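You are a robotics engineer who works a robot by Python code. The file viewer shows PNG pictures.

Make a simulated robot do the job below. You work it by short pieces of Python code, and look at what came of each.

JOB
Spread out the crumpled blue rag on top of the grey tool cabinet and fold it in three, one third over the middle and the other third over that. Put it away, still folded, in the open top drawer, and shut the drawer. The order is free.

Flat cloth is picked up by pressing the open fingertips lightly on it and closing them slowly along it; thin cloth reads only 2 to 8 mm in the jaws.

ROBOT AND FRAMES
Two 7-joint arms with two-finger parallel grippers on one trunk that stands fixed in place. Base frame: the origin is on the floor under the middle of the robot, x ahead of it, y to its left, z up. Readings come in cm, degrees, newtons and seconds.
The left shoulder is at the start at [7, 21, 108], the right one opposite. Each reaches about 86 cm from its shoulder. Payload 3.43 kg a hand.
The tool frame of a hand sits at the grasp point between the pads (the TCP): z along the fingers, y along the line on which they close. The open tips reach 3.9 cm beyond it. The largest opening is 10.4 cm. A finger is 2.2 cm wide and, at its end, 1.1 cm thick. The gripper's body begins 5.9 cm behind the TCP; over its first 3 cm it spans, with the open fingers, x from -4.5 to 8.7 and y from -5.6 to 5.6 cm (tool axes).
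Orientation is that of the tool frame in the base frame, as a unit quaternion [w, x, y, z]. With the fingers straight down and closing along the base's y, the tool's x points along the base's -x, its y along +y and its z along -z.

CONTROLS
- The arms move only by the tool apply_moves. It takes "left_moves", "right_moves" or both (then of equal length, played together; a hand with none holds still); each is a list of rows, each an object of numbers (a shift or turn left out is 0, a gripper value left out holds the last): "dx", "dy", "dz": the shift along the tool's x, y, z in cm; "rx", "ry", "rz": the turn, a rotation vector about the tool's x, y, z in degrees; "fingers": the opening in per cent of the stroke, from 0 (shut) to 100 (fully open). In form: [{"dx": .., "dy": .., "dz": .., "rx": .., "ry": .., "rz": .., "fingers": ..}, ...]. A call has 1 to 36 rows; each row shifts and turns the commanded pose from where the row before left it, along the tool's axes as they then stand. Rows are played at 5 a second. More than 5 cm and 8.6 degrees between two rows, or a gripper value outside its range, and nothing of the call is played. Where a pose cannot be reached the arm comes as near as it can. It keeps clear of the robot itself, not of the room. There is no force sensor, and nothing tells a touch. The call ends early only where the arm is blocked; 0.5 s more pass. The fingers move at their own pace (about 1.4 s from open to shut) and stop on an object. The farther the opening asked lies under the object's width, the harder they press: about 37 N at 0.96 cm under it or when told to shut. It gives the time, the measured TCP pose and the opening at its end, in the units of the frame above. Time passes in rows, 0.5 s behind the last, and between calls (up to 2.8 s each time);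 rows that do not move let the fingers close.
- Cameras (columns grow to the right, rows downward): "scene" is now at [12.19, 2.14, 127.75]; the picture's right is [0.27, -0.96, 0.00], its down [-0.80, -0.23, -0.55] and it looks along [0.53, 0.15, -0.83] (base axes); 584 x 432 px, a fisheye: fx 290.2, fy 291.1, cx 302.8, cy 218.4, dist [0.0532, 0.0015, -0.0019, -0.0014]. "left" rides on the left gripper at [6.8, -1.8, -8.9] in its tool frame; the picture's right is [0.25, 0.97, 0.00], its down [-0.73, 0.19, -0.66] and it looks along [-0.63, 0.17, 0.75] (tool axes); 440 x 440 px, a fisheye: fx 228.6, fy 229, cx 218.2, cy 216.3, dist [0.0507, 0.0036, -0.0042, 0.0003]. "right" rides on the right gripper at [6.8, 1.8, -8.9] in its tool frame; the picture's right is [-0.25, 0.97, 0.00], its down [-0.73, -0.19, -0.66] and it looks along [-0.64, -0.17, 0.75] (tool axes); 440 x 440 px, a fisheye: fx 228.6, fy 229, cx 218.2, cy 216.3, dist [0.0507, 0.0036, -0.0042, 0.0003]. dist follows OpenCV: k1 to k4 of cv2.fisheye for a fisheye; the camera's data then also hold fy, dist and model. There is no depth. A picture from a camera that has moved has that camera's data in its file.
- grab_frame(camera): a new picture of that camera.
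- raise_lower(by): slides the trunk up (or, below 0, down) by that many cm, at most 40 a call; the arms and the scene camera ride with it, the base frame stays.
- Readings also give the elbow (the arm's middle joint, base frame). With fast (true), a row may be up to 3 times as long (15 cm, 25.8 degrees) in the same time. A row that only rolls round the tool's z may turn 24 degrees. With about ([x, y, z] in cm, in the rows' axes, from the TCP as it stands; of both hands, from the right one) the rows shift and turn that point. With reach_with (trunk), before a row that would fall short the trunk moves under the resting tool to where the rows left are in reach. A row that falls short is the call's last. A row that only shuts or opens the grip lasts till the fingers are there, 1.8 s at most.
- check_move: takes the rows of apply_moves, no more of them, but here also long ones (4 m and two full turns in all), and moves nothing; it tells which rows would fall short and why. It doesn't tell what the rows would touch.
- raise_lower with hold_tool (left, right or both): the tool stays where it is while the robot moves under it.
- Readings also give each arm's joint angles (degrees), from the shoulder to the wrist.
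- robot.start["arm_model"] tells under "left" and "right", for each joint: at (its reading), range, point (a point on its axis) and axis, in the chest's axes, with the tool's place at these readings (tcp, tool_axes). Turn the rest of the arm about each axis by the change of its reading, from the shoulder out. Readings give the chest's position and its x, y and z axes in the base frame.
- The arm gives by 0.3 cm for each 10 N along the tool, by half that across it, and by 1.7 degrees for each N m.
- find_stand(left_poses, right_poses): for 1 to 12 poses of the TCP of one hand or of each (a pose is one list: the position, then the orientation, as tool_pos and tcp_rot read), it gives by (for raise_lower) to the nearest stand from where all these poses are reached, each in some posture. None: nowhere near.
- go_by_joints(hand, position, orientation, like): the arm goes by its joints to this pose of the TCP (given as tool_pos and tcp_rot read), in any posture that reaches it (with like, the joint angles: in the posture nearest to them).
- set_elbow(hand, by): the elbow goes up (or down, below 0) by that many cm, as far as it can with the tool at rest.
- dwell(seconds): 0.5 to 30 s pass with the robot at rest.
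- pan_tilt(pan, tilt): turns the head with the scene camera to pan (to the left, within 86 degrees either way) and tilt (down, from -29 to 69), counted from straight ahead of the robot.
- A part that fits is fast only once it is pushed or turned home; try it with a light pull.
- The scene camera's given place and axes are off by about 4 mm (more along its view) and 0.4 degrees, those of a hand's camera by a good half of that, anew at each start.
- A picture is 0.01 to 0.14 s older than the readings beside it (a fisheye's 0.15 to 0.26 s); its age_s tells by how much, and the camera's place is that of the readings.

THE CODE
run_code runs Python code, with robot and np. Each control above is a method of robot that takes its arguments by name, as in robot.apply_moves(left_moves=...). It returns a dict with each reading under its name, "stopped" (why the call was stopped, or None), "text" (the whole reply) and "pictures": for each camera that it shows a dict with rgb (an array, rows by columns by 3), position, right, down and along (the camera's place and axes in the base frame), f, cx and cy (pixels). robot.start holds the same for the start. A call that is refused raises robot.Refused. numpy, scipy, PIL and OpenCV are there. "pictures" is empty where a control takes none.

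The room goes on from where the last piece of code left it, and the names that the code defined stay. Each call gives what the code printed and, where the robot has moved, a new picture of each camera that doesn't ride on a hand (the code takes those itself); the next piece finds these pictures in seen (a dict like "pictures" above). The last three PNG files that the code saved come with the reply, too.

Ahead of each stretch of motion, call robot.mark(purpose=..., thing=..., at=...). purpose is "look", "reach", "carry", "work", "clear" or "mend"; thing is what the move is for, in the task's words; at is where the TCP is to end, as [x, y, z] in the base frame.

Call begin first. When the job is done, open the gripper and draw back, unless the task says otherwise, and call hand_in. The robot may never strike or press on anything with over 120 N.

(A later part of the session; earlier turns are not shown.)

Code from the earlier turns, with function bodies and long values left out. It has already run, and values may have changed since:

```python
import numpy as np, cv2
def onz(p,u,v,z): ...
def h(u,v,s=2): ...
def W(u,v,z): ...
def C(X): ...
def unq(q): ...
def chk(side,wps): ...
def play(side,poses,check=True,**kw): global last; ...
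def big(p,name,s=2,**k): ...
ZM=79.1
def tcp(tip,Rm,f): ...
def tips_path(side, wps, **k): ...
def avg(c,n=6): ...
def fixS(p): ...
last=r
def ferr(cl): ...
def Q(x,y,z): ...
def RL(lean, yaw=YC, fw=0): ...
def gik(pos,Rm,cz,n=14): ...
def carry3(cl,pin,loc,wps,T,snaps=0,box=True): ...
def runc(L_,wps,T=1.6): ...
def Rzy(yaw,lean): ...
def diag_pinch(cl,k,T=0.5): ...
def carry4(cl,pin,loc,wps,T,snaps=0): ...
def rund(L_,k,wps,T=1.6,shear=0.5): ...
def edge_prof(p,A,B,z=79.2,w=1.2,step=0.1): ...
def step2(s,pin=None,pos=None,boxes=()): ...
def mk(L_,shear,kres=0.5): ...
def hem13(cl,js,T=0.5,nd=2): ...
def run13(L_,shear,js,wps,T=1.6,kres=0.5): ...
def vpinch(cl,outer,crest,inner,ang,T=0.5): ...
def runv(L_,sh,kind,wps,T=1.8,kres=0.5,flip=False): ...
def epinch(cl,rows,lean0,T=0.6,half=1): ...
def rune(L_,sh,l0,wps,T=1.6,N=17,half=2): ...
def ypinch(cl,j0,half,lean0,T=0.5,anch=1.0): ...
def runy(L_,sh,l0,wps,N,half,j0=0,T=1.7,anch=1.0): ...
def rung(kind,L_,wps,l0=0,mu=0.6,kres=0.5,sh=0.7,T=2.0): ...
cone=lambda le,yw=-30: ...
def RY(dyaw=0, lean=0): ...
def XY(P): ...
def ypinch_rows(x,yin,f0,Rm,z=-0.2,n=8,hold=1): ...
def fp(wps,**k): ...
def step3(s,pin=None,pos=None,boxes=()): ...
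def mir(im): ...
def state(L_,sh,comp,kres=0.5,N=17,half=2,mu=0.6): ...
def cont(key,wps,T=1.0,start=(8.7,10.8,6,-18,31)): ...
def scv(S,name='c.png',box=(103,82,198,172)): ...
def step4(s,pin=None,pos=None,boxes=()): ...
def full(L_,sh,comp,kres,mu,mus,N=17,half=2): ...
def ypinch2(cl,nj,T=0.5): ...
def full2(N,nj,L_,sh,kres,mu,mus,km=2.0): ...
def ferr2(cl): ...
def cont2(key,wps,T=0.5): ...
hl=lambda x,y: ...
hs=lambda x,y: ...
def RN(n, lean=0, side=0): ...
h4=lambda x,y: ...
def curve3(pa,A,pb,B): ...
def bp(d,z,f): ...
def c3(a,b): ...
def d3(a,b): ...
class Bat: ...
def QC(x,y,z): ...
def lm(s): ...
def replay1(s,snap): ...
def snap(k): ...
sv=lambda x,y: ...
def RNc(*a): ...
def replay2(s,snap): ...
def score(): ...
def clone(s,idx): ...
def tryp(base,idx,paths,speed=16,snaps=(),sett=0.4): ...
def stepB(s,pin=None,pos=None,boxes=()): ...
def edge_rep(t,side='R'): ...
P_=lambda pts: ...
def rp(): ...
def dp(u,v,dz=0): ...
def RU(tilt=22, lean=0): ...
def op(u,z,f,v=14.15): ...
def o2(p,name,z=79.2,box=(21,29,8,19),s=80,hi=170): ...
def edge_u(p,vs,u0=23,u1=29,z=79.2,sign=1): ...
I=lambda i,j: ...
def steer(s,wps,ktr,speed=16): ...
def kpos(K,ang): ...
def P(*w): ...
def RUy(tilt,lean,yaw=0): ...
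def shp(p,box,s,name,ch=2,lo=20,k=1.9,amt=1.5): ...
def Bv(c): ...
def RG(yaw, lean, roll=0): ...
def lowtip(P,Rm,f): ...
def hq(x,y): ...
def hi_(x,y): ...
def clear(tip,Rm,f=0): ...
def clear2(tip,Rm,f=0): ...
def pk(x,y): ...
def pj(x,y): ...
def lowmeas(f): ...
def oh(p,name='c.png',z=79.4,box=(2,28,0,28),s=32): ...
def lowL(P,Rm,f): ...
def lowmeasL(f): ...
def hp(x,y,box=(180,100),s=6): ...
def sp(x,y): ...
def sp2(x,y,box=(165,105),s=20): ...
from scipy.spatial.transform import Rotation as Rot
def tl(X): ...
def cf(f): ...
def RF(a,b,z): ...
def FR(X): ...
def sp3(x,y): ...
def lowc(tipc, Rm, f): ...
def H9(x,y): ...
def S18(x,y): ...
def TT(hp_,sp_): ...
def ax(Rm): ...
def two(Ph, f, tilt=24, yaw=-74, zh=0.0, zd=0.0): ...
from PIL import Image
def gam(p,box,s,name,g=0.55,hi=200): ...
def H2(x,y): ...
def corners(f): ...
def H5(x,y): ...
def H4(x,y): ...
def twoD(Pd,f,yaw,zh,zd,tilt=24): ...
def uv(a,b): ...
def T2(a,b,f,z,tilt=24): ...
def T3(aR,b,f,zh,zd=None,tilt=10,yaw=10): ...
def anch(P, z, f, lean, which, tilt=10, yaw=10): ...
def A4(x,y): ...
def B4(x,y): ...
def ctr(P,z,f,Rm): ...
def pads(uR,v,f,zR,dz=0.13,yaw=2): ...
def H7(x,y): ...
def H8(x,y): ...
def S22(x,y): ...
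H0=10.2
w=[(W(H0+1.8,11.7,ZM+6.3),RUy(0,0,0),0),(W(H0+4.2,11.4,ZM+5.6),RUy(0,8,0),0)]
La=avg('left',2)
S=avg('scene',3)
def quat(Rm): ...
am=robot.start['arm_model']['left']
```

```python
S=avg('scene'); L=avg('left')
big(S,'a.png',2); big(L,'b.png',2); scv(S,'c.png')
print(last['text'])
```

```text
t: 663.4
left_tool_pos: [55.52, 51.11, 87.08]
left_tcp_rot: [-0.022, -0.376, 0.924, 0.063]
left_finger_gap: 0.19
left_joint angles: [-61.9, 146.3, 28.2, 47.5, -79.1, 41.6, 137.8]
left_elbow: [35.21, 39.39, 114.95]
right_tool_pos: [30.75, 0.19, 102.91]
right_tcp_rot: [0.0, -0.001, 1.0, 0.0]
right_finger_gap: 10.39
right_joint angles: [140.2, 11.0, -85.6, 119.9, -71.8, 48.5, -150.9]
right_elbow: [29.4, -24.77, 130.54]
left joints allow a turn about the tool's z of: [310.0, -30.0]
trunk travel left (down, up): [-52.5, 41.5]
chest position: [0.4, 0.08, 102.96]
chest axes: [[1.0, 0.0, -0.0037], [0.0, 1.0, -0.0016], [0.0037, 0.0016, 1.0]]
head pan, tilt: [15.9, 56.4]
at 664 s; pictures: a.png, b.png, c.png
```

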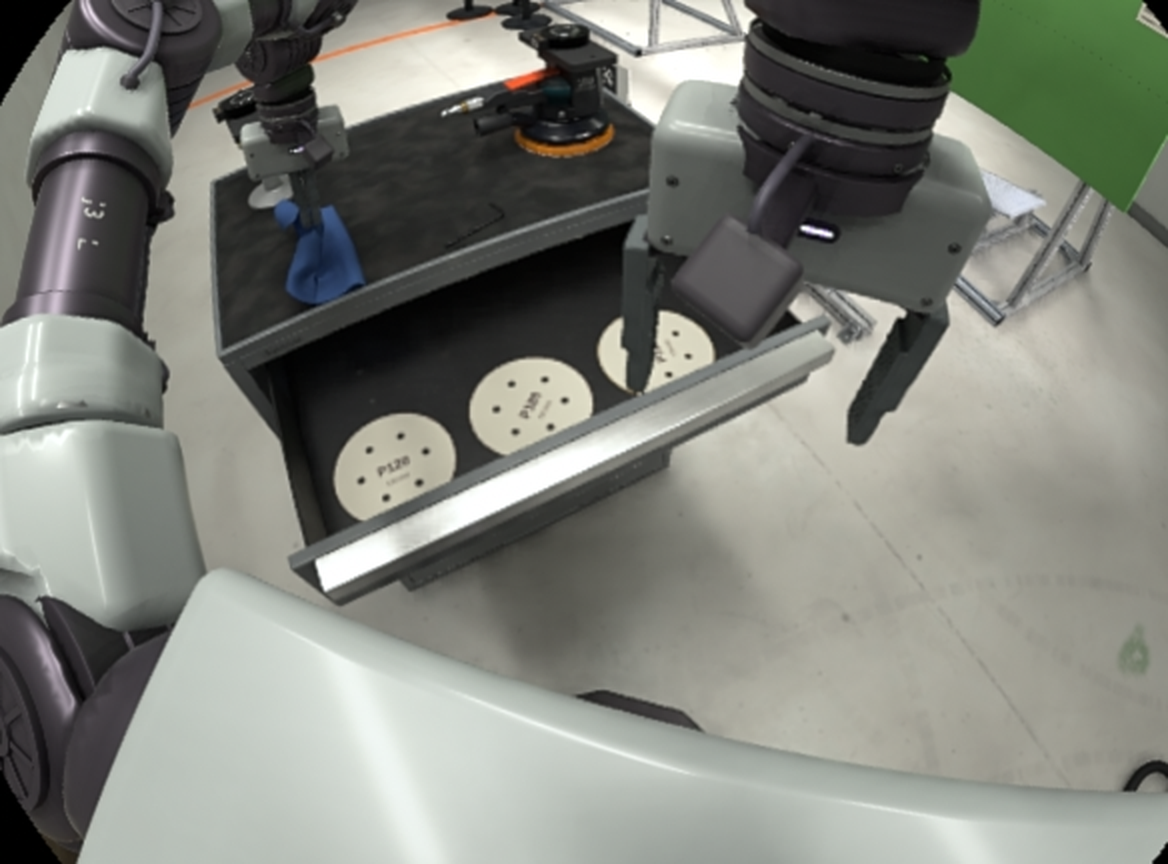

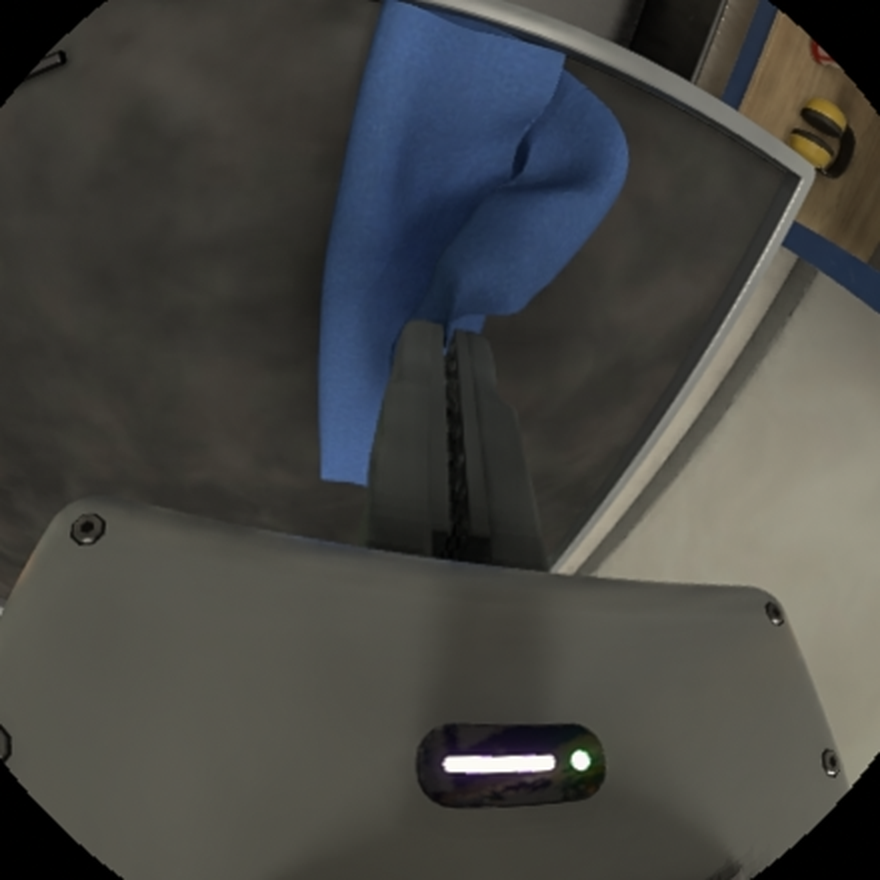

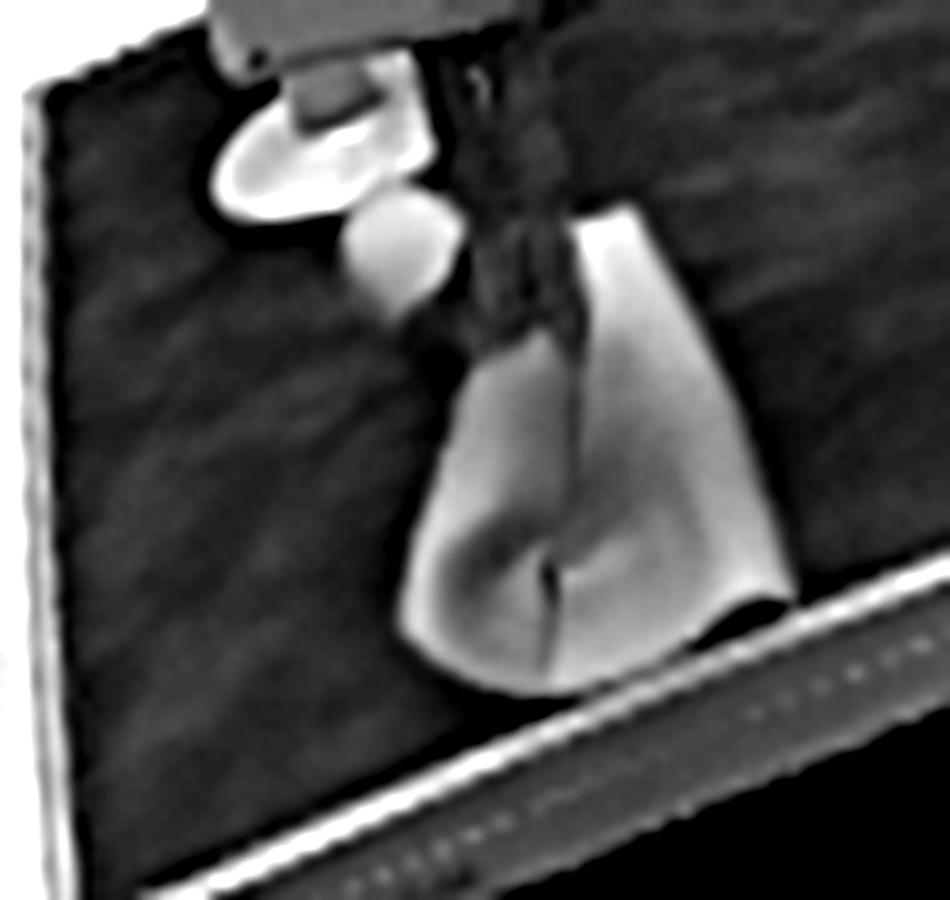

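```python
am=robot.start['arm_model']['left']
import json
print(json.dumps(am,default=lambda o: np.array(o).tolist())[:3000])
print([k for k in last.keys()])
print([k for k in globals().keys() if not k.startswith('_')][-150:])
```

```text
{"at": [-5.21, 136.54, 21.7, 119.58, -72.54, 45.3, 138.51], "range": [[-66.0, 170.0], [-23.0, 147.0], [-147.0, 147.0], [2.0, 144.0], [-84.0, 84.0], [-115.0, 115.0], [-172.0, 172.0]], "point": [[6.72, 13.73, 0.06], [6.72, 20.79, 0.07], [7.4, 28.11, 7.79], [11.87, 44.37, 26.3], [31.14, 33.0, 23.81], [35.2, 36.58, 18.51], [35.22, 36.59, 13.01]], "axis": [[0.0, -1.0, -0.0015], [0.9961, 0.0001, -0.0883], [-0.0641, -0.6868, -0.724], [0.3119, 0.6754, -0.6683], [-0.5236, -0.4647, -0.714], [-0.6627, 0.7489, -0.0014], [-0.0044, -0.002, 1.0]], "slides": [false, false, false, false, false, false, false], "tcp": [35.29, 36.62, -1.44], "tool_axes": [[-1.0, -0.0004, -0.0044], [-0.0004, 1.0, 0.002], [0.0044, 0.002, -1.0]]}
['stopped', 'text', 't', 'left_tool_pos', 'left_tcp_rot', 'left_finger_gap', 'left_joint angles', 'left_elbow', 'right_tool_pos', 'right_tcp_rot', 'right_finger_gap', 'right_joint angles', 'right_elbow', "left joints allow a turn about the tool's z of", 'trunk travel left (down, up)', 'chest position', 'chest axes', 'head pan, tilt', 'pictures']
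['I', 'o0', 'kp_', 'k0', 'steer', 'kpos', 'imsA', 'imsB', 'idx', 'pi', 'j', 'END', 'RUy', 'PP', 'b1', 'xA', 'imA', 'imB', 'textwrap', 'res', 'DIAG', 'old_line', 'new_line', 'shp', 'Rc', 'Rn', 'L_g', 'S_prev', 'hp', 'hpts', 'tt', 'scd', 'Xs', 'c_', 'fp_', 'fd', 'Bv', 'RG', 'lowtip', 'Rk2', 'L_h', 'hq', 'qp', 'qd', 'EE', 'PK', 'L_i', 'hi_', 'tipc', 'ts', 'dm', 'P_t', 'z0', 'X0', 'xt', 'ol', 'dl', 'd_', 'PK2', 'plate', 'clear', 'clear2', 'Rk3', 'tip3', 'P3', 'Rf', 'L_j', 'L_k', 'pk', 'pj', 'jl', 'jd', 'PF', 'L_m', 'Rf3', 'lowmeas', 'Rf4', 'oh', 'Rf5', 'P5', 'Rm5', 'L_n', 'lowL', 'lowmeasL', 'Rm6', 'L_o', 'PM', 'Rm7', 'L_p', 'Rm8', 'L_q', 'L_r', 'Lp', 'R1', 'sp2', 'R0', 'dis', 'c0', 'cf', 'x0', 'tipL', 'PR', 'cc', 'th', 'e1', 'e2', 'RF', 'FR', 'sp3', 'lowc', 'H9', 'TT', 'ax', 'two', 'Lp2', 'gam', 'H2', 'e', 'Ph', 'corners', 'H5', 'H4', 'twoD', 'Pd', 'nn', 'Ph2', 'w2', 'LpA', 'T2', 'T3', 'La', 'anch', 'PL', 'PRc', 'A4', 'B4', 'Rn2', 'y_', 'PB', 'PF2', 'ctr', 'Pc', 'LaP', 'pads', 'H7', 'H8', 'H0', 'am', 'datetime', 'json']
at 664 s; pictures: none, as the robot has not moved
```

```python
from scipy.optimize import least_squares
AT=np.array(am['at']); RNG=np.array(am['range']); PT=np.array(am['point']); AX=np.array(am['axis']); AX=AX/np.linalg.norm(AX,axis=1)[:,None]
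TCP0=np.array(am['tcp']); TA0=np.array(am['tool_axes']).T
CH=np.array(last['chest position']); CA=np.array(last['chest axes']).T
def fk(q,dz=0):
    R=np.eye(3); t=np.zeros(3); el=None
    for i in range(7):
        Ri=Rot.from_rotvec(AX[i]*np.radians(q[i]-AT[i])).as_matrix()
        if i==3: el=R@PT[3]+t
        t=R@(PT[i]-Ri@PT[i])+t; R=R@Ri
    return CA@(R@TCP0+t)+CH+[0,0,dz], CA@R@TA0, CA@el+CH+[0,0,dz]
q0=np.array(last['left_joint angles']); p,R_,el=fk(q0); print(p,el,last['left_tool_pos'],np.degrees(Rot.from_matrix(R_.T@unq(last['left_tcp_rot'])).magnitude()))
def ik(P,Rm,qi,dz=0,w=0.002):
    def r(q):
        p,R_,_=fk(q,dz); return np.r_[p-P,Rot.from_matrix(Rm.T@R_).as_rotvec()*30,w*(q-qi)]
    s=least_squares(r,np.clip(qi,RNG[:,0]+0.6,RNG[:,1]-0.6),bounds=(RNG[:,0]+0.5,RNG[:,1]-0.5))
    return s.x,np.linalg.norm(s.fun[:6])
for dz in (-25,-15,-8,0,8,15,25,35):
    q=q0.copy(); out=[]
    for d in np.linspace(0,dz,5): q,e=ik(tcp(W(14.4,11.4,ZM+5.6),RUy(0,8,0),0),RUy(0,8,0),q,d)
    out.append(('e0',round(e,2)))
    for lean in range(12,70,4):
        Rm=RUy(0,lean,0); q,e=ik(tcp(W(14.4,11.4,ZM+5),Rm,0),Rm,q,dz)
        if e>0.3: break
    print(dz,out,'fails at',lean,q.round(0))
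```

```text
[55.27993522 50.94839238 87.31848867] [ 35.1565252   39.38890173 114.87041226] [55.52, 51.11, 87.08] 0.2021491531808387
-25 [('e0', np.float64(9.89))] fails at 12 [-32. 146.  20.  62. -83.  42. 137.]
-15 [('e0', np.float64(5.08))] fails at 12 [-43. 146.  23.  58. -83.  41. 137.]
-8 [('e0', np.float64(2.41))] fails at 12 [-53. 146.  26.  53. -83.  39. 137.]
0 [('e0', np.float64(0.3))] fails at 12 [-65. 146.  33.  45. -83.  36. 136.]
8 [('e0', np.float64(0.04))] fails at 12 [-65. 146.  18.  60. -57.  40. 158.]
15 [('e0', np.float64(2.46))] fails at 12 [-65. 146.   8.  70. -38.  35. 171.]
25 [('e0', np.float64(9.08))] fails at 12 [-65. 140.   8.  81. -31.  22. 171.]
35 [('e0', np.float64(16.66))] fails at 12 [-65. 136.   5.  88. -24.  12. 171.]
at 664 s; pictures: none, as the robot has not moved
```

```python
rng=np.random.default_rng(0)
def allik(P,Rm,dz=0,n=25):
    out=[]
    for i in range(n):
        qi=RNG[:,0]+(RNG[:,1]-RNG[:,0])*rng.random(7)
        q,e=ik(P,Rm,qi,dz,w=0.0005)
        if e<0.2: out.append(q)
    return out
for lean in (8,25,45):
    Rm=RUy(0,lean,0); sol=allik(tcp(W(14.4,11.4,ZM+5),Rm,0),Rm,0,20)
    print('lean',lean)
    for q in sorted(sol,key=lambda q:q[0]): print('  ',q.round(0),fk(q)[2].round(0))
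```

```text
lean 8
   [-65. 146.  32.  42. -82.  40. 134.] [ 36.  39. 113.]
   [-65. 146.  32.  42. -82.  40. 134.] [ 36.  39. 113.]
   [-65. 146.  32.  42. -82.  40. 134.] [ 36.  39. 113.]
   [ 108.   19.  113.   39.   83.   41. -103.] [ 39.  35. 112.]
   [ 117.   16.  130.   58.   54.   53. -128.] [ 38.  33. 116.]
   [ 124.   18.  146.   66.   20.   58. -152.] [ 36.  33. 119.]
   [ 124.   18.  146.   66.   20.   58. -152.] [ 36.  33. 119.]
lean 25
   [ 87.  17. 134.   5. -80. 114. 123.] [40. 33. 99.]
   [ 91.  15. 146.  11. -81. 101. 123.] [ 41.  32. 101.]
   [ 91.  15. 146.  11. -81. 101. 123.] [ 41.  32. 101.]
   [ 91.  15. 146.  11. -81. 101. 123.] [ 41.  32. 101.]
   [ 91.  15. 146.  11. -81. 101. 123.] [ 41.  32. 101.]
   [ 111.   11.  130.   52.   46.   66. -127.] [ 40.  30. 114.]
   [ 116.   10.  146.   60.    4.   67. -158.] [ 39.  29. 116.]
lean 45
   [ 87.   9. 132.  16. -58. 101. 147.] [42. 29. 99.]
   [ 95.   6. 142.  32. -48.  87. 159.] [ 42.  26. 104.]
   [ 96.   5. 143.  35. -45.  86. 162.] [ 42.  26. 105.]
   [ 99.   4. 143.  40. -35.  83. 171.] [ 42.  25. 106.]
   [ 99.   4. 143.  40. -35.  83. 171.] [ 42.  25. 106.]
   [  99.   15.  136.   26.   54.   92. -110.] [ 41.  32. 106.]
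at 664 s; pictures: none, as the robot has not moved
```

```python
for dz in (0,5,10,15):
  for tilt in (10,0,-10,-20,-30,-40):
    q=q0.copy()
    best=None
    for yaw in (0,-30):
      for t_ in np.linspace(0,1,4): 
        Rm=Rot.from_rotvec((W(0,1,0)-W(0,0,0))*0).as_matrix()@RU(tilt*t_,0)@Rot.from_euler('z',-yaw*t_,degrees=True).as_matrix(); q,e=ik(tcp(W(14.4,11.4,ZM+5),Rm,0),Rm,q,dz*t_)
      e0=e
      lo=None
      for lean in range(0,70,4):
        Rm=RU(tilt,lean)@Rot.from_euler('z',-yaw,degrees=True).as_matrix(); q2,e=ik(tcp(W(14.4,11.4,ZM+5),Rm,0),Rm,q,dz)
        if e>0.35: break
        q=q2; lo=lean
      print(dz,tilt,yaw,round(e0,2),'max lean',lo,q.round(0))
```

```text
0 10 0 0.0 max lean 20 [-63. 146.  37.  57. -83.  20. 146.]
0 10 -30 0.0 max lean 20 [-63. 146.  37.  57. -83.  20. 116.]
0 0 0 0.0 max lean 8 [-65. 146.  32.  42. -82.  40. 134.]
0 0 -30 0.0 max lean 8 [-65. 146.  32.  42. -82.  40. 104.]
0 -10 0 1.37 max lean None [-61. 146.   8.  49. -53.  67. 150.]
0 -10 -30 1.37 max lean None [-61. 146.   8.  49. -53.  67. 120.]
0 -20 0 2.42 max lean None [-65. 146.  -5.  41. -21.  87. 171.]
0 -20 -30 0.99 max lean None [-65. 146. -10.  40.   7.  89. 168.]
0 -30 0 4.72 max lean None [-65. 146.  -7.  41. -20.  94. 171.]
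0 -30 -30 4.04 max lean None [-65. 146.  -8.  40.   3.  95. 164.]
0 -40 0 7.61 max lean None [-65. 146.  -8.  42. -20. 100. 171.]
0 -40 -30 7.08 max lean None [-65. 144.  -6.  41.   2. 101. 165.]
5 10 0 0.0 max lean 16 [-65. 143.  35.  63. -74.  20. 153.]
5 10 -30 0.0 max lean 16 [-63. 145.  27.  65. -68.  24. 126.]
5 0 0 0.0 max lean 8 [-65. 146.  22.  53. -65.  43. 149.]
5 0 -30 0.0 max lean 8 [-64. 146.  19.  55. -60.  45. 122.]
5 -10 0 0.37 max lean None [-65. 146.   5.  50. -39.  66. 161.]
5 -10 -30 0.37 max lean None [-65. 146.   5.  50. -39.  66. 131.]
5 -20 0 2.75 max lean None [-65. 146.  -3.  49. -23.  77. 171.]
5 -20 -30 2.28 max lean None [-65. 146. -10.  49.   2.  79. 163.]
5 -30 0 5.8 max lean None [-65. 146.  -4.  49. -22.  85. 171.]
5 -30 -30 5.35 max lean None [-65. 145.  -8.  48.   2.  86. 163.]
5 -40 0 8.9 max lean None [-65. 146.  -5.  49. -21.  91. 171.]
5 -40 -30 8.43 max lean None [-65. 144.  -7.  48.   2.  92. 163.]
10 10 0 0.0 max lean 12 [-65. 143.  24.  69. -57.  22. 163.]
10 10 -30 0.0 max lean 12 [-64. 146.  16.  71. -49.  26. 138.]
10 0 0 0.0 max lean 4 [-65. 144.  13.  62. -43.  43. 164.]
10 0 -30 0.0 max lean 4 [-64. 146.   6.  64. -34.  45. 140.]
10 -10 0 1.55 max lean None [-65. 145.   3.  58. -26.  58. 171.]
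10 -10 -30 1.23 max lean None [-65. 146.  -5.  58. -12.  60. 152.]
10 -20 0 4.49 max lean None [-65. 145.   0.  56. -24.  67. 171.]
10 -20 -30 4.11 max lean None [-65. 146.  -9.  57.  -2.  69. 159.]
10 -30 0 7.54 max lean None [-65. 144.  -1.  55. -23.  75. 171.]
10 -30 -30 7.15 max lean None [-65. 145.  -8.  55.  -0.  77. 160.]
10 -40 0 10.65 max lean None [-65. 144.  -2.  55. -22.  82. 171.]
10 -40 -30 10.24 max lean None [-65. 143.  -7.  55.   1.  83. 162.]
15 10 0 0.0 max lean 0 [-65. 137.  17.  75. -36.  20. 170.]
15 10 -30 0.0 max lean 4 [-65. 145.   7.  75. -29.  24. 147.]
15 0 0 1.58 max lean None [-65. 141.   9.  69. -29.  36. 171.]
15 0 -30 1.12 max lean None [-65. 146.  -5.  70. -11.  39. 154.]
15 -10 0 4.0 max lean None [-65. 142.   5.  65. -26.  48. 171.]
15 -10 -30 3.64 max lean None [-65. 146.  -6.  66.  -8.  50. 155.]
15 -20 0 6.77 max lean None [-65. 142.   3.  63. -24.  58. 171.]
15 -20 -30 6.44 max lean None [-65. 145.  -7.  64.  -6.  60. 156.]
15 -30 0 9.73 max lean None [-65. 142.   1.  62. -23.  66. 171.]
15 -30 -30 9.39 max lean None [-65. 144.  -7.  62.  -3.  68. 158.]
15 -40 0 12.8 max lean None [-65. 141.  -0.  61. -22.  74. 171.]
15 -40 -30 12.44 max lean None [-65. 142.  -7.  61.  -1.  75. 159.]
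at 664 s; pictures: none, as the robot has not moved
```

```python
for dz in (0,-5,-10):
  for tilt in (15,20,25,30,40,50):
    q=q0.copy()
    for t_ in np.linspace(0,1,6): 
        Rm=RU(tilt*t_,8*(1-t_)); q,e=ik(tcp(W(14.4,11.4,ZM+5),Rm,0),Rm,q,dz*t_)
    e0=e; lo=None
    for lean in range(0,80,4):
        Rm=RU(tilt,lean); q2,e=ik(tcp(W(14.4,11.4,ZM+5),Rm,0),Rm,q,dz)
        if e>0.35: break
        q=q2; lo=lean
    print(dz,tilt,round(e0,2),'max lean',lo,q.round(0))
```

```text
0 15 0.0 max lean 24 [-63. 146.  38.  63. -83.  13. 151.]
0 20 0.0 max lean 24 [-60. 145.  37.  71. -81.   7. 157.]
0 25 0.0 max lean 28 [-61. 146.  37.  76. -82.   1. 161.]
0 30 0.0 max lean 32 [-61. 146.  37.  81. -83.  -5. 164.]
0 40 0.0 max lean 16 [-61. 129.  51.  97. -83. -25. 171.]
0 50 1.03 max lean None [-65. 114.  62. 109. -75. -42. 171.]
-5 15 0.0 max lean 20 [-55. 146.  34.  64. -83.  18. 148.]
-5 20 0.0 max lean 24 [-55. 146.  35.  70. -83.  11. 153.]
-5 25 0.0 max lean 24 [-54. 144.  37.  77. -83.   4. 158.]
-5 30 0.0 max lean 28 [-53. 146.  35.  82. -83.  -1. 162.]
-5 40 0.0 max lean 32 [-53. 146.  33.  92. -83. -12. 170.]
-5 50 1.03 max lean None [-62. 114.  68. 108. -83. -37. 171.]
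-10 15 0.0 max lean 12 [-48. 144.  34.  63. -83.  23. 145.]
-10 20 0.0 max lean 16 [-47. 144.  35.  70. -83.  16. 150.]
-10 25 0.0 max lean 20 [-46. 145.  35.  76. -83.   9. 155.]
-10 30 0.0 max lean 24 [-46. 146.  34.  81. -83.   4. 159.]
-10 40 0.0 max lean 28 [-45. 145.  33.  92. -83.  -8. 167.]
-10 50 1.01 max lean None [-47. 118.  57. 107. -83. -30. 171.]
at 664 s; pictures: none, as the robot has not moved
```

```python
import time, scipy.sparse as sps
from PIL import ImageDraw
class Flap:
    def __init__(s,ell=1.2,ks=2e5,NR=7,mu=0.4,muc=1.0,H=10.2,v0=2.2):
        a=1.76; s.a=a; s.NR=NR; s.ix=lambda i,j:i*13+j; ix=s.ix
        s.X0=np.array([[H+(i-4)*a,v0+j*a,0.] for i in range(NR) for j in range(13)]); s.x=s.X0.copy(); s.v=np.zeros_like(s.x)
        T=[]
        for i in range(NR-1):
            for j in range(12):
                T+= [(ix(i,j),ix(i+1,j),ix(i,j+1)),(ix(i+1,j),ix(i+1,j+1),ix(i,j+1))]
        s.T=np.array(T); ed={}
        for t in T:
            for k in range(3):
                e=tuple(sorted((t[k],t[(k+1)%3]))); ed.setdefault(e,[]).append(t[(k+2)%3])
        s.E=np.array(list(ed)); s.L0=np.linalg.norm(s.X0[s.E[:,0]]-s.X0[s.E[:,1]],axis=1); n=len(s.x)
        s.D=np.zeros((len(s.E),n)); s.D[np.arange(len(s.E)),s.E[:,0]]=-1; s.D[np.arange(len(s.E)),s.E[:,1]]=1
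        Q=np.zeros((n,n))
        def cot(p,q): return p@q/np.linalg.norm(np.cross(p,q))
        for e,o in ed.items():
            if len(o)<2: continue
            x0,x1,x2,x3=[s.X0[k] for k in (e[0],e[1],o[0],o[1])]
            c01=cot(x1-x0,x2-x0); c02=cot(x1-x0,x3-x0); c03=cot(x0-x1,x2-x1); c04=cot(x0-x1,x3-x1)
            K=np.array([c03+c04,c01+c02,-c01-c03,-c02-c04]); id_=[e[0],e[1],o[0],o[1]]
            Q[np.ix_(id_,id_)]+=np.outer(K,K)/(a*a)
        s.Q=Q*(ell**3*981/(a*a)); s.ks=ks; s.mu=mu; s.muc=muc; s.pin=[ix(i,j) for i in range(5,NR) for j in range(13)]
        s.held=None; s.H=H; s.dt=min(0.001,0.55/np.sqrt(ks))
        s.free=np.array([i<5 for i in range(NR) for j in range(13)])
        s.pairs=None; s.balls=[]
    def ground(s,x):
        return np.interp(x[:,0],[s.H+0.15,s.H+0.45,s.H+2.5,s.H+5.6,s.H+7.0,s.H+7.4],[0,0.3,0.35,1.2,0.9,0])
    def step(s,hx=None,damp=12):
        dt=s.dt; d=s.D@s.x; l=np.linalg.norm(d,axis=1); e=d/l[:,None]
        dv=np.einsum('ij,ij->i',s.D@s.v,e)
        f=-s.D.T@(e*(s.ks*(l-s.L0)+60*dv)[:,None])-s.Q@s.x; f[:,2]-=981
        s.v+=dt*f; s.v*=1-damp*dt
        xn=s.x+dt*s.v; g=s.ground(xn); pen=g-xn[:,2]; c=pen>0
        if c.any():
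            dvn=np.minimum(pen[c]/dt,np.maximum(-s.v[c,2],0)+3); s.v[c,2]+=dvn
            vt=np.linalg.norm(s.v[c,:2],axis=1)+1e-9; mu=np.where(g[c]>0,s.muc,s.mu)
            s.v[c,:2]*=np.maximum(0,1-mu*dvn/vt)[:,None]
        s.v[s.pin]=0
        if hx is not None: s.v[s.held]=(hx-s.x[s.held])/dt
        s.x+=dt*s.v
    def grasp(s,k=5):
        ix=s.ix; s.held=[ix(0,k-1),ix(0,k),ix(0,k+1),ix(1,k),ix(1,k-1)]
        s.loc=s.X0[s.held]-s.X0[ix(0,k)]-[0.9,0,0]     # du along tool z, dv
    def hx(s,P,tilt,lean,yaw):
        Rm=RUy(tilt,lean,yaw); B=np.array([W(1,0,0)-W(0,0,0),W(0,1,0)-W(0,0,0),[0,0,1]]); Rc=B@Rm
        return np.array(P)+s.loc[:,:1]*Rc[:,2]-s.loc[:,1:2]*Rc[:,0]
    def move(s,way,T=0.8):
        for a_,b_ in zip(way[:-1],way[1:]):
            a_=np.array(a_,float); b_=np.array(b_,float); n=int(T/s.dt); m=8
            hs=np.array([s.hx((a_+(b_-a_)*t)[:3],*(a_+(b_-a_)*t)[3:]) for t in np.linspace(0,1,m+1)])
            for i in range(n):
                t=(i+1)/n*m; k=min(int(t),m-1); s.step(hs[k]+(hs[k+1]-hs[k])*(t-k))
    def settle(s,T=0.5,hold=True):
        hx=s.x[s.held].copy() if hold and s.held else None
        for i in range(int(T/s.dt)): s.step(hx)
    def K(s): return s.x[s.ix(0,0)].round(1),s.x[s.ix(0,12)].round(1)
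def drawF(xs,T,name,sc=14):
    Wd=int(18*sc); im=Image.new('RGB',(Wd*len(xs),int(34*sc)),'white'); d=ImageDraw.Draw(im)
    for k,x in enumerate(xs):
        for view in (0,1):
            P2=np.c_[(x[:,0]-2)*sc+k*Wd,(26-x[:,1])*sc] if view==0 else np.c_[(x[:,0]-2)*sc+k*Wd,(33.5-x[:,2])*sc]
            dep=x[T].mean(1)[:,2] if view==0 else -x[T].mean(1)[:,1]
            for t in T[np.argsort(dep)]:
                nn=np.cross(x[t[1]]-x[t[0]],x[t[2]]-x[t[0]]); nn/=np.linalg.norm(nn); w=nn[2] if view==0 else -nn[1]-0.01
                c=(int(60+100*abs(w)),int(100+100*abs(w)),255) if w>0 else (255,int(100+100*abs(w)),int(60+100*abs(w)))
                d.polygon([tuple(p) for p in P2[t]],fill=c,outline=(0,0,0))
    im.save(name)
B_=np.array([W(1,0,0)-W(0,0,0),W(0,1,0)-W(0,0,0),[0,0,1]]); print((B_@RUy(0,-90,0)).round(2))
xs=[];t0=time.time()
for ell,ks in ((0.9,2e5),(1.3,2e5),(1.8,2e5),(1.3,4e4)):
    F=Flap(ell,ks); F.grasp(5)
    F.move([(4.06,11,0,0,-90,0),(4.6,11,1.0,0,-45,0),(7,11.2,4.2,0,-25,0),(10,11.4,5.6,0,0,0),(14.4,11.4,5.0,0,8,0)]); F.settle()
    print(ell,ks,F.K(),time.time()-t0); xs.append(F.x.copy())
drawF(xs,F.T,'c.png')
```

```text
[[ 0.  0.  1.]
 [-1.  0.  0.]
 [ 0. -1.  0.]]
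0.9 200000.0 (array([11.1,  7.5,  0.3]), array([17.2, 22.4,  0.9])) 0.7170681953430176
1.3 200000.0 (array([10.9,  7.4,  0.3]), array([17.2, 22.9,  1.7])) 1.4108586311340332
1.8 200000.0 (array([10.9,  9.2,  0.3]), array([17.1, 23. ,  1.8])) 2.1122002601623535
1.3 40000.0 (array([10.6,  9.6,  0.3]), array([17.2, 23. ,  1.1])) 2.7817420959472656
at 664 s; pictures: c.png
```

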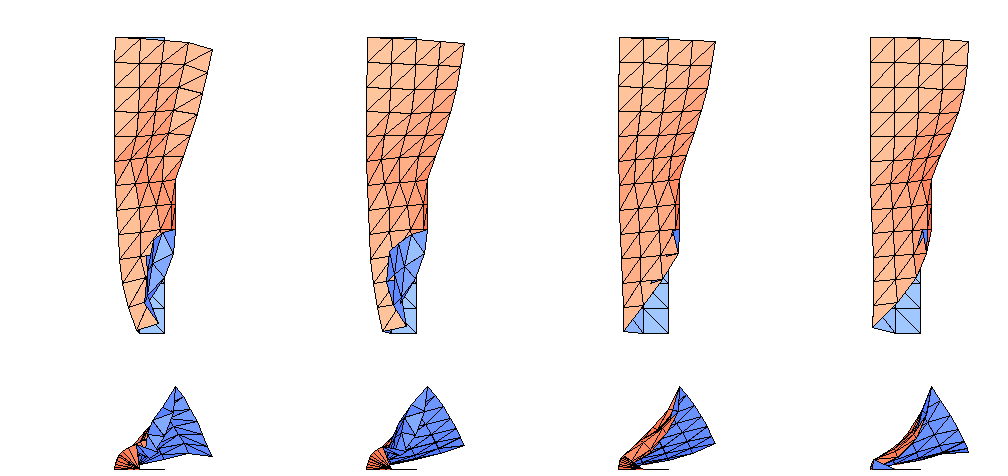

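```python
Sf=fixS(S)
for nm,xy in (('backtip',(390,322)),('blobleft',(342,245)),('blobtop',(400,185)),('frontleft',(400,630)),('row4',(545,690)),('leftsil',(465,370)),('backright',(630,208)),('frontright',(795,597))):
    print(nm,[ (C(onz(Sf,*sp(*xy),ZM+z))-[0,0,ZM]).round(1).tolist() for z in (0,1,2,3,4)])
for nm,xy in (('K0?',(528,312)),('bulge',(628,150)),('row4',(565,68)),('x',(485,315)),('backright',(320,478))):
    print(nm,[ (C(onz(L,*h(*xy),ZM+z))-[0,0,ZM]).round(1).tolist() for z in (0,1,2,3,4)])
gam(L,(150,0,330,250),4,'b.png',0.7)
```

```text
backtip [[9.3, 22.6, 0.0], [9.5, 20.8, 1.0], [9.8, 19.0, 2.0], [10.0, 17.3, 3.0], [10.2, 15.5, 4.0]]
blobleft [[8.2, 27.9, 0.0], [8.5, 26.0, 1.0], [8.8, 24.2, 2.0], [9.0, 22.3, 3.0], [9.3, 20.4, 4.0]]
blobtop [[10.3, 30.0, 0.0], [10.5, 28.1, 1.0], [10.7, 26.2, 2.0], [10.9, 24.3, 3.0], [11.1, 22.3, 4.0]]
frontleft [[8.1, 8.3, 0.0], [8.4, 6.9, 1.0], [8.7, 5.5, 2.0], [8.9, 4.1, 3.0], [9.2, 2.6, 4.0]]
row4 [[11.4, 3.7, 0.0], [11.5, 2.4, 1.0], [11.7, 1.1, 2.0], [11.9, -0.2, 3.0], [12.1, -1.6, 4.0]]
leftsil [[11.1, 18.5, 0.0], [11.3, 16.9, 1.0], [11.5, 15.2, 2.0], [11.7, 13.5, 3.0], [11.9, 11.9, 4.0]]
backright [[16.7, 23.4, 0.0], [16.8, 21.7, 1.0], [16.9, 19.9, 2.0], [16.9, 18.1, 3.0], [17.0, 16.4, 4.0]]
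frontright [[17.7, 3.3, 0.0], [17.7, 2.0, 1.0], [17.8, 0.7, 2.0], [17.8, -0.6, 3.0], [17.9, -1.9, 4.0]]
K0? [[9.6, 11.7, 0.0], [10.1, 11.3, 1.0], [10.6, 10.8, 2.0], [11.1, 10.4, 3.0], [11.6, 9.9, 4.0]]
bulge [[8.2, 4.1, 0.0], [8.8, 4.1, 1.0], [9.4, 4.2, 2.0], [9.9, 4.2, 3.0], [10.5, 4.2, 4.0]]
row4 [[11.6, 2.3, 0.0], [12.0, 2.4, 1.0], [12.4, 2.5, 2.0], [12.7, 2.6, 3.0], [13.1, 2.8, 4.0]]
x [[11.4, 12.2, 0.0], [11.7, 11.8, 1.0], [12.1, 11.3, 2.0], [12.5, 10.8, 3.0], [12.9, 10.3, 4.0]]
backright [[17.1, 23.1, 0.0], [17.1, 22.0, 1.0], [17.2, 20.8, 2.0], [17.2, 19.7, 3.0], [17.3, 18.6, 4.0]]
at 664 s; pictures: b.png
```

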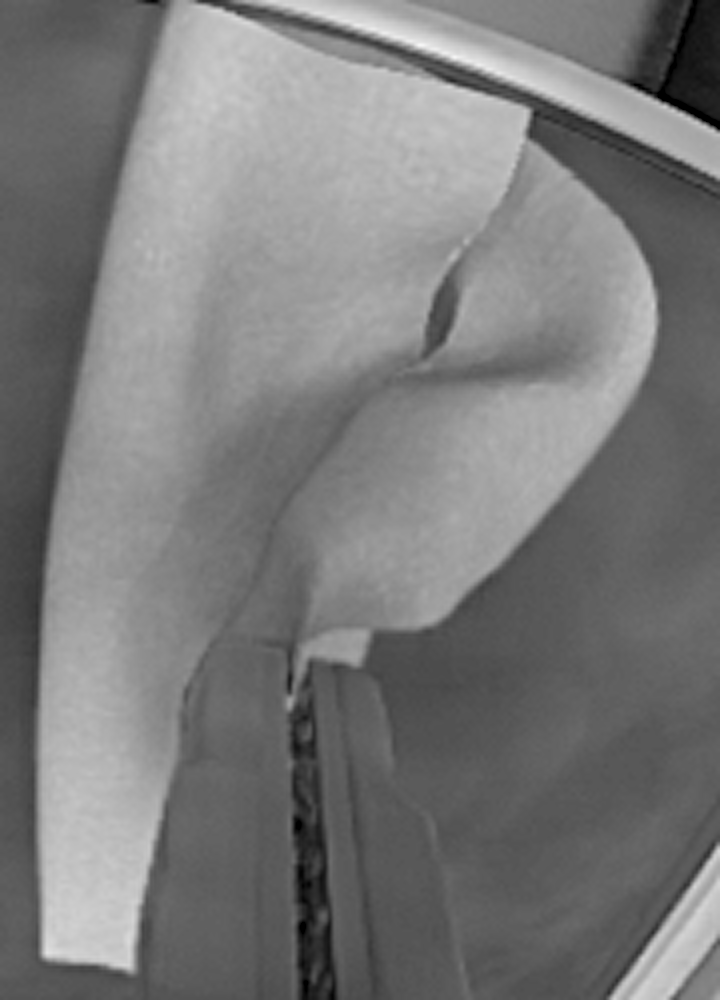

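```python
def mk(ell,ks,k=5,hs='five'):
    F=Flap(ell,ks); F.grasp(k); ix=F.ix
    if hs=='two': F.held=[ix(0,k),ix(1,k)]
    if hs=='three': F.held=[ix(0,k),ix(0,k+1),ix(1,k)]
    if hs=='one': F.held=[ix(0,k)]
    F.loc=F.X0[F.held]-F.X0[ix(0,k)]-[0.9,0,0]
    F.move([(4.06,11,0,0,-90,0),(4.6,11,1.0,0,-45,0),(7,11.2,4.2,0,-25,0),(10,11.4,5.6,0,0,0),(14.4,11.4,5.3,0,8,0)]); F.settle()
    return F
for nm,hs in (('a.png','five'),('b.png','two')):
    xs=[]
    for ell,ks in ((0.5,2e5),(0.7,5e4),(0.9,1.5e4),(1.2,1.5e4),(0.7,6e3),(1.0,4e3)):
        F=mk(ell,ks,5,hs); print(hs,ell,ks,F.K()); xs.append(F.x.copy())
    drawF(xs,F.T,nm,12)
```

```text
five 0.5 200000.0 (array([11. ,  9.1,  0.3]), array([17.5, 22. ,  1. ]))
five 0.7 50000.0 (array([10.9,  8.8,  0.3]), array([ 8.1, 19.9,  0. ]))
five 0.9 15000.0 (array([10.5,  9.7,  0.2]), array([ 8.9, 22.3,  0. ]))
five 1.2 15000.0 (array([10.5,  9.7,  0.1]), array([11.4, 23.5,  2. ]))
five 0.7 6000.0 (array([10.1,  9.8,  0. ]), array([ 9.8, 23.6,  0. ]))
five 1.0 4000.0 (array([9.5, 9.7, 0. ]), array([ 6.6, 23.2, -0. ]))
two 0.5 200000.0 (array([ 9.8,  8.7, -0. ]), array([11.1, 21.9,  0.4]))
two 0.7 50000.0 (array([9. , 9.6, 0. ]), array([10.4, 22.6,  0. ]))
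two 0.9 15000.0 (array([ 8.3, 10.1,  0. ]), array([ 7.2, 21.6, -0. ]))
two 1.2 15000.0 (array([8.1, 9.9, 0. ]), array([ 7.4, 21.8,  0. ]))
two 0.7 6000.0 (array([7.6, 9.7, 0. ]), array([ 4. , 20.7, -0. ]))
two 1.0 4000.0 (array([7.2, 9.3, 0. ]), array([ 3.2, 21.9,  0. ]))
at 664 s; pictures: a.png, b.png
```

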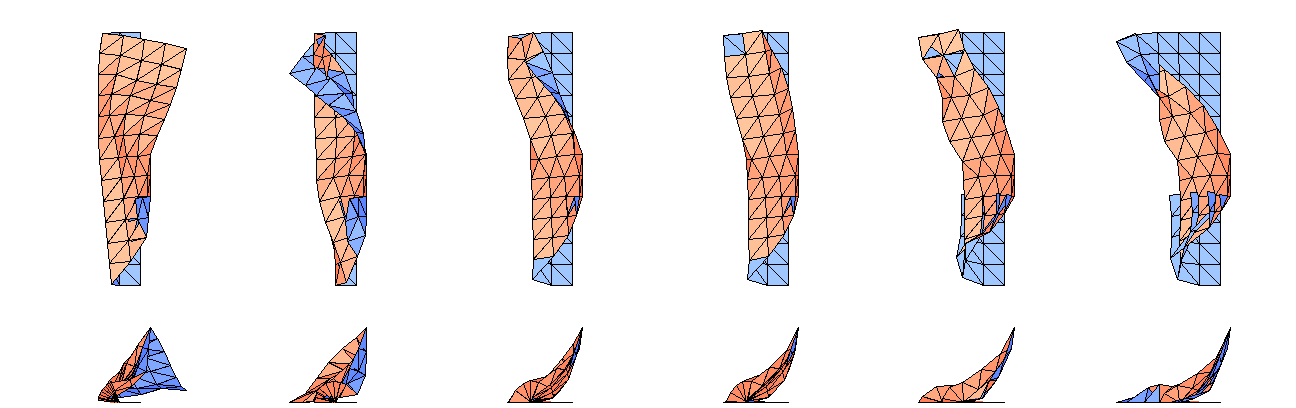

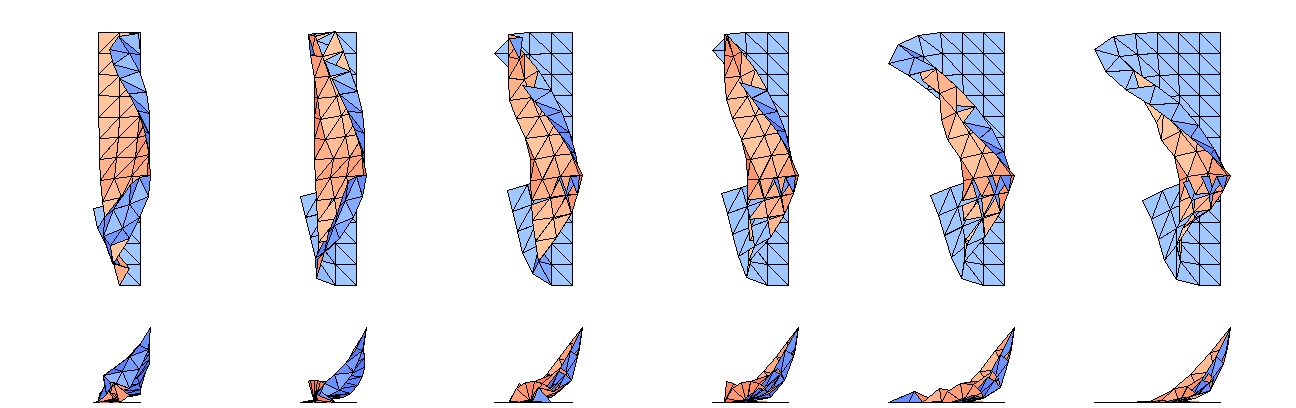

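```python
for nm,hs in (('a.png','three'),('b.png','two'),('c.png','one')):
    xs=[]
    for ell,ks in ((1.3,1e5),(1.8,1e5),(2.4,1e5),(1.5,2e4),(2.0,2e4),(2.6,2e4)):
        F=mk(ell,ks,5,hs); print(hs,ell,ks,F.K()); xs.append(F.x.copy())
    drawF(xs,F.T,nm,12)
```

```text
three 1.3 100000.0 (array([9.1, 9.2, 0. ]), array([17.2, 22.8,  1.5]))
three 1.8 100000.0 (array([8.7, 9.2, 0. ]), array([17.2, 22.9,  1.6]))
three 2.4 100000.0 (array([17.5,  4.6,  1.2]), array([17.1, 23. ,  1.8]))
three 1.5 20000.0 (array([8.2, 9.6, 0. ]), array([13.7, 23.5,  0.6]))
three 2.0 20000.0 (array([8.6, 9.6, 0. ]), array([13.8, 23.6,  0.7]))
three 2.6 20000.0 (array([17.2,  3.9,  1.7]), array([13.7, 23.9,  0.7]))
two 1.3 100000.0 (array([ 9.1,  9.2, -0. ]), array([10.4, 22.4,  1.1]))
two 1.8 100000.0 (array([8.7, 9.2, 0. ]), array([17.3, 23. ,  1.3]))
two 2.4 100000.0 (array([17.5,  4.6,  1.2]), array([17.1, 23.2,  1.6]))
two 1.5 20000.0 (array([8.4, 9.6, 0. ]), array([13.5, 23.7,  0.6]))
two 2.0 20000.0 (array([8.9, 9.6, 0. ]), array([13.7, 23.8,  0.6]))
two 2.6 20000.0 (array([17.3,  3.9,  1.6]), array([13.6, 24.1,  0.6]))
one 1.3 100000.0 (array([ 8.9,  9.3, -0. ]), array([13.4, 23.2,  1.9]))
one 1.8 100000.0 (array([8.8, 9.2, 0. ]), array([17.3, 22.9,  1.3]))
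one 2.4 100000.0 (array([17. ,  4.7,  0.9]), array([17.2, 22.9,  1.5]))
one 1.5 20000.0 (array([9.7, 9.9, 0. ]), array([13.5, 23.5,  0.6]))
one 2.0 20000.0 (array([10.3,  9.7, -0. ]), array([13.7, 23.6,  0.6]))
one 2.6 20000.0 (array([16.8,  4.5,  1.1]), array([13.5, 24. ,  0.6]))
at 664 s; pictures: a.png, b.png, c.png
```

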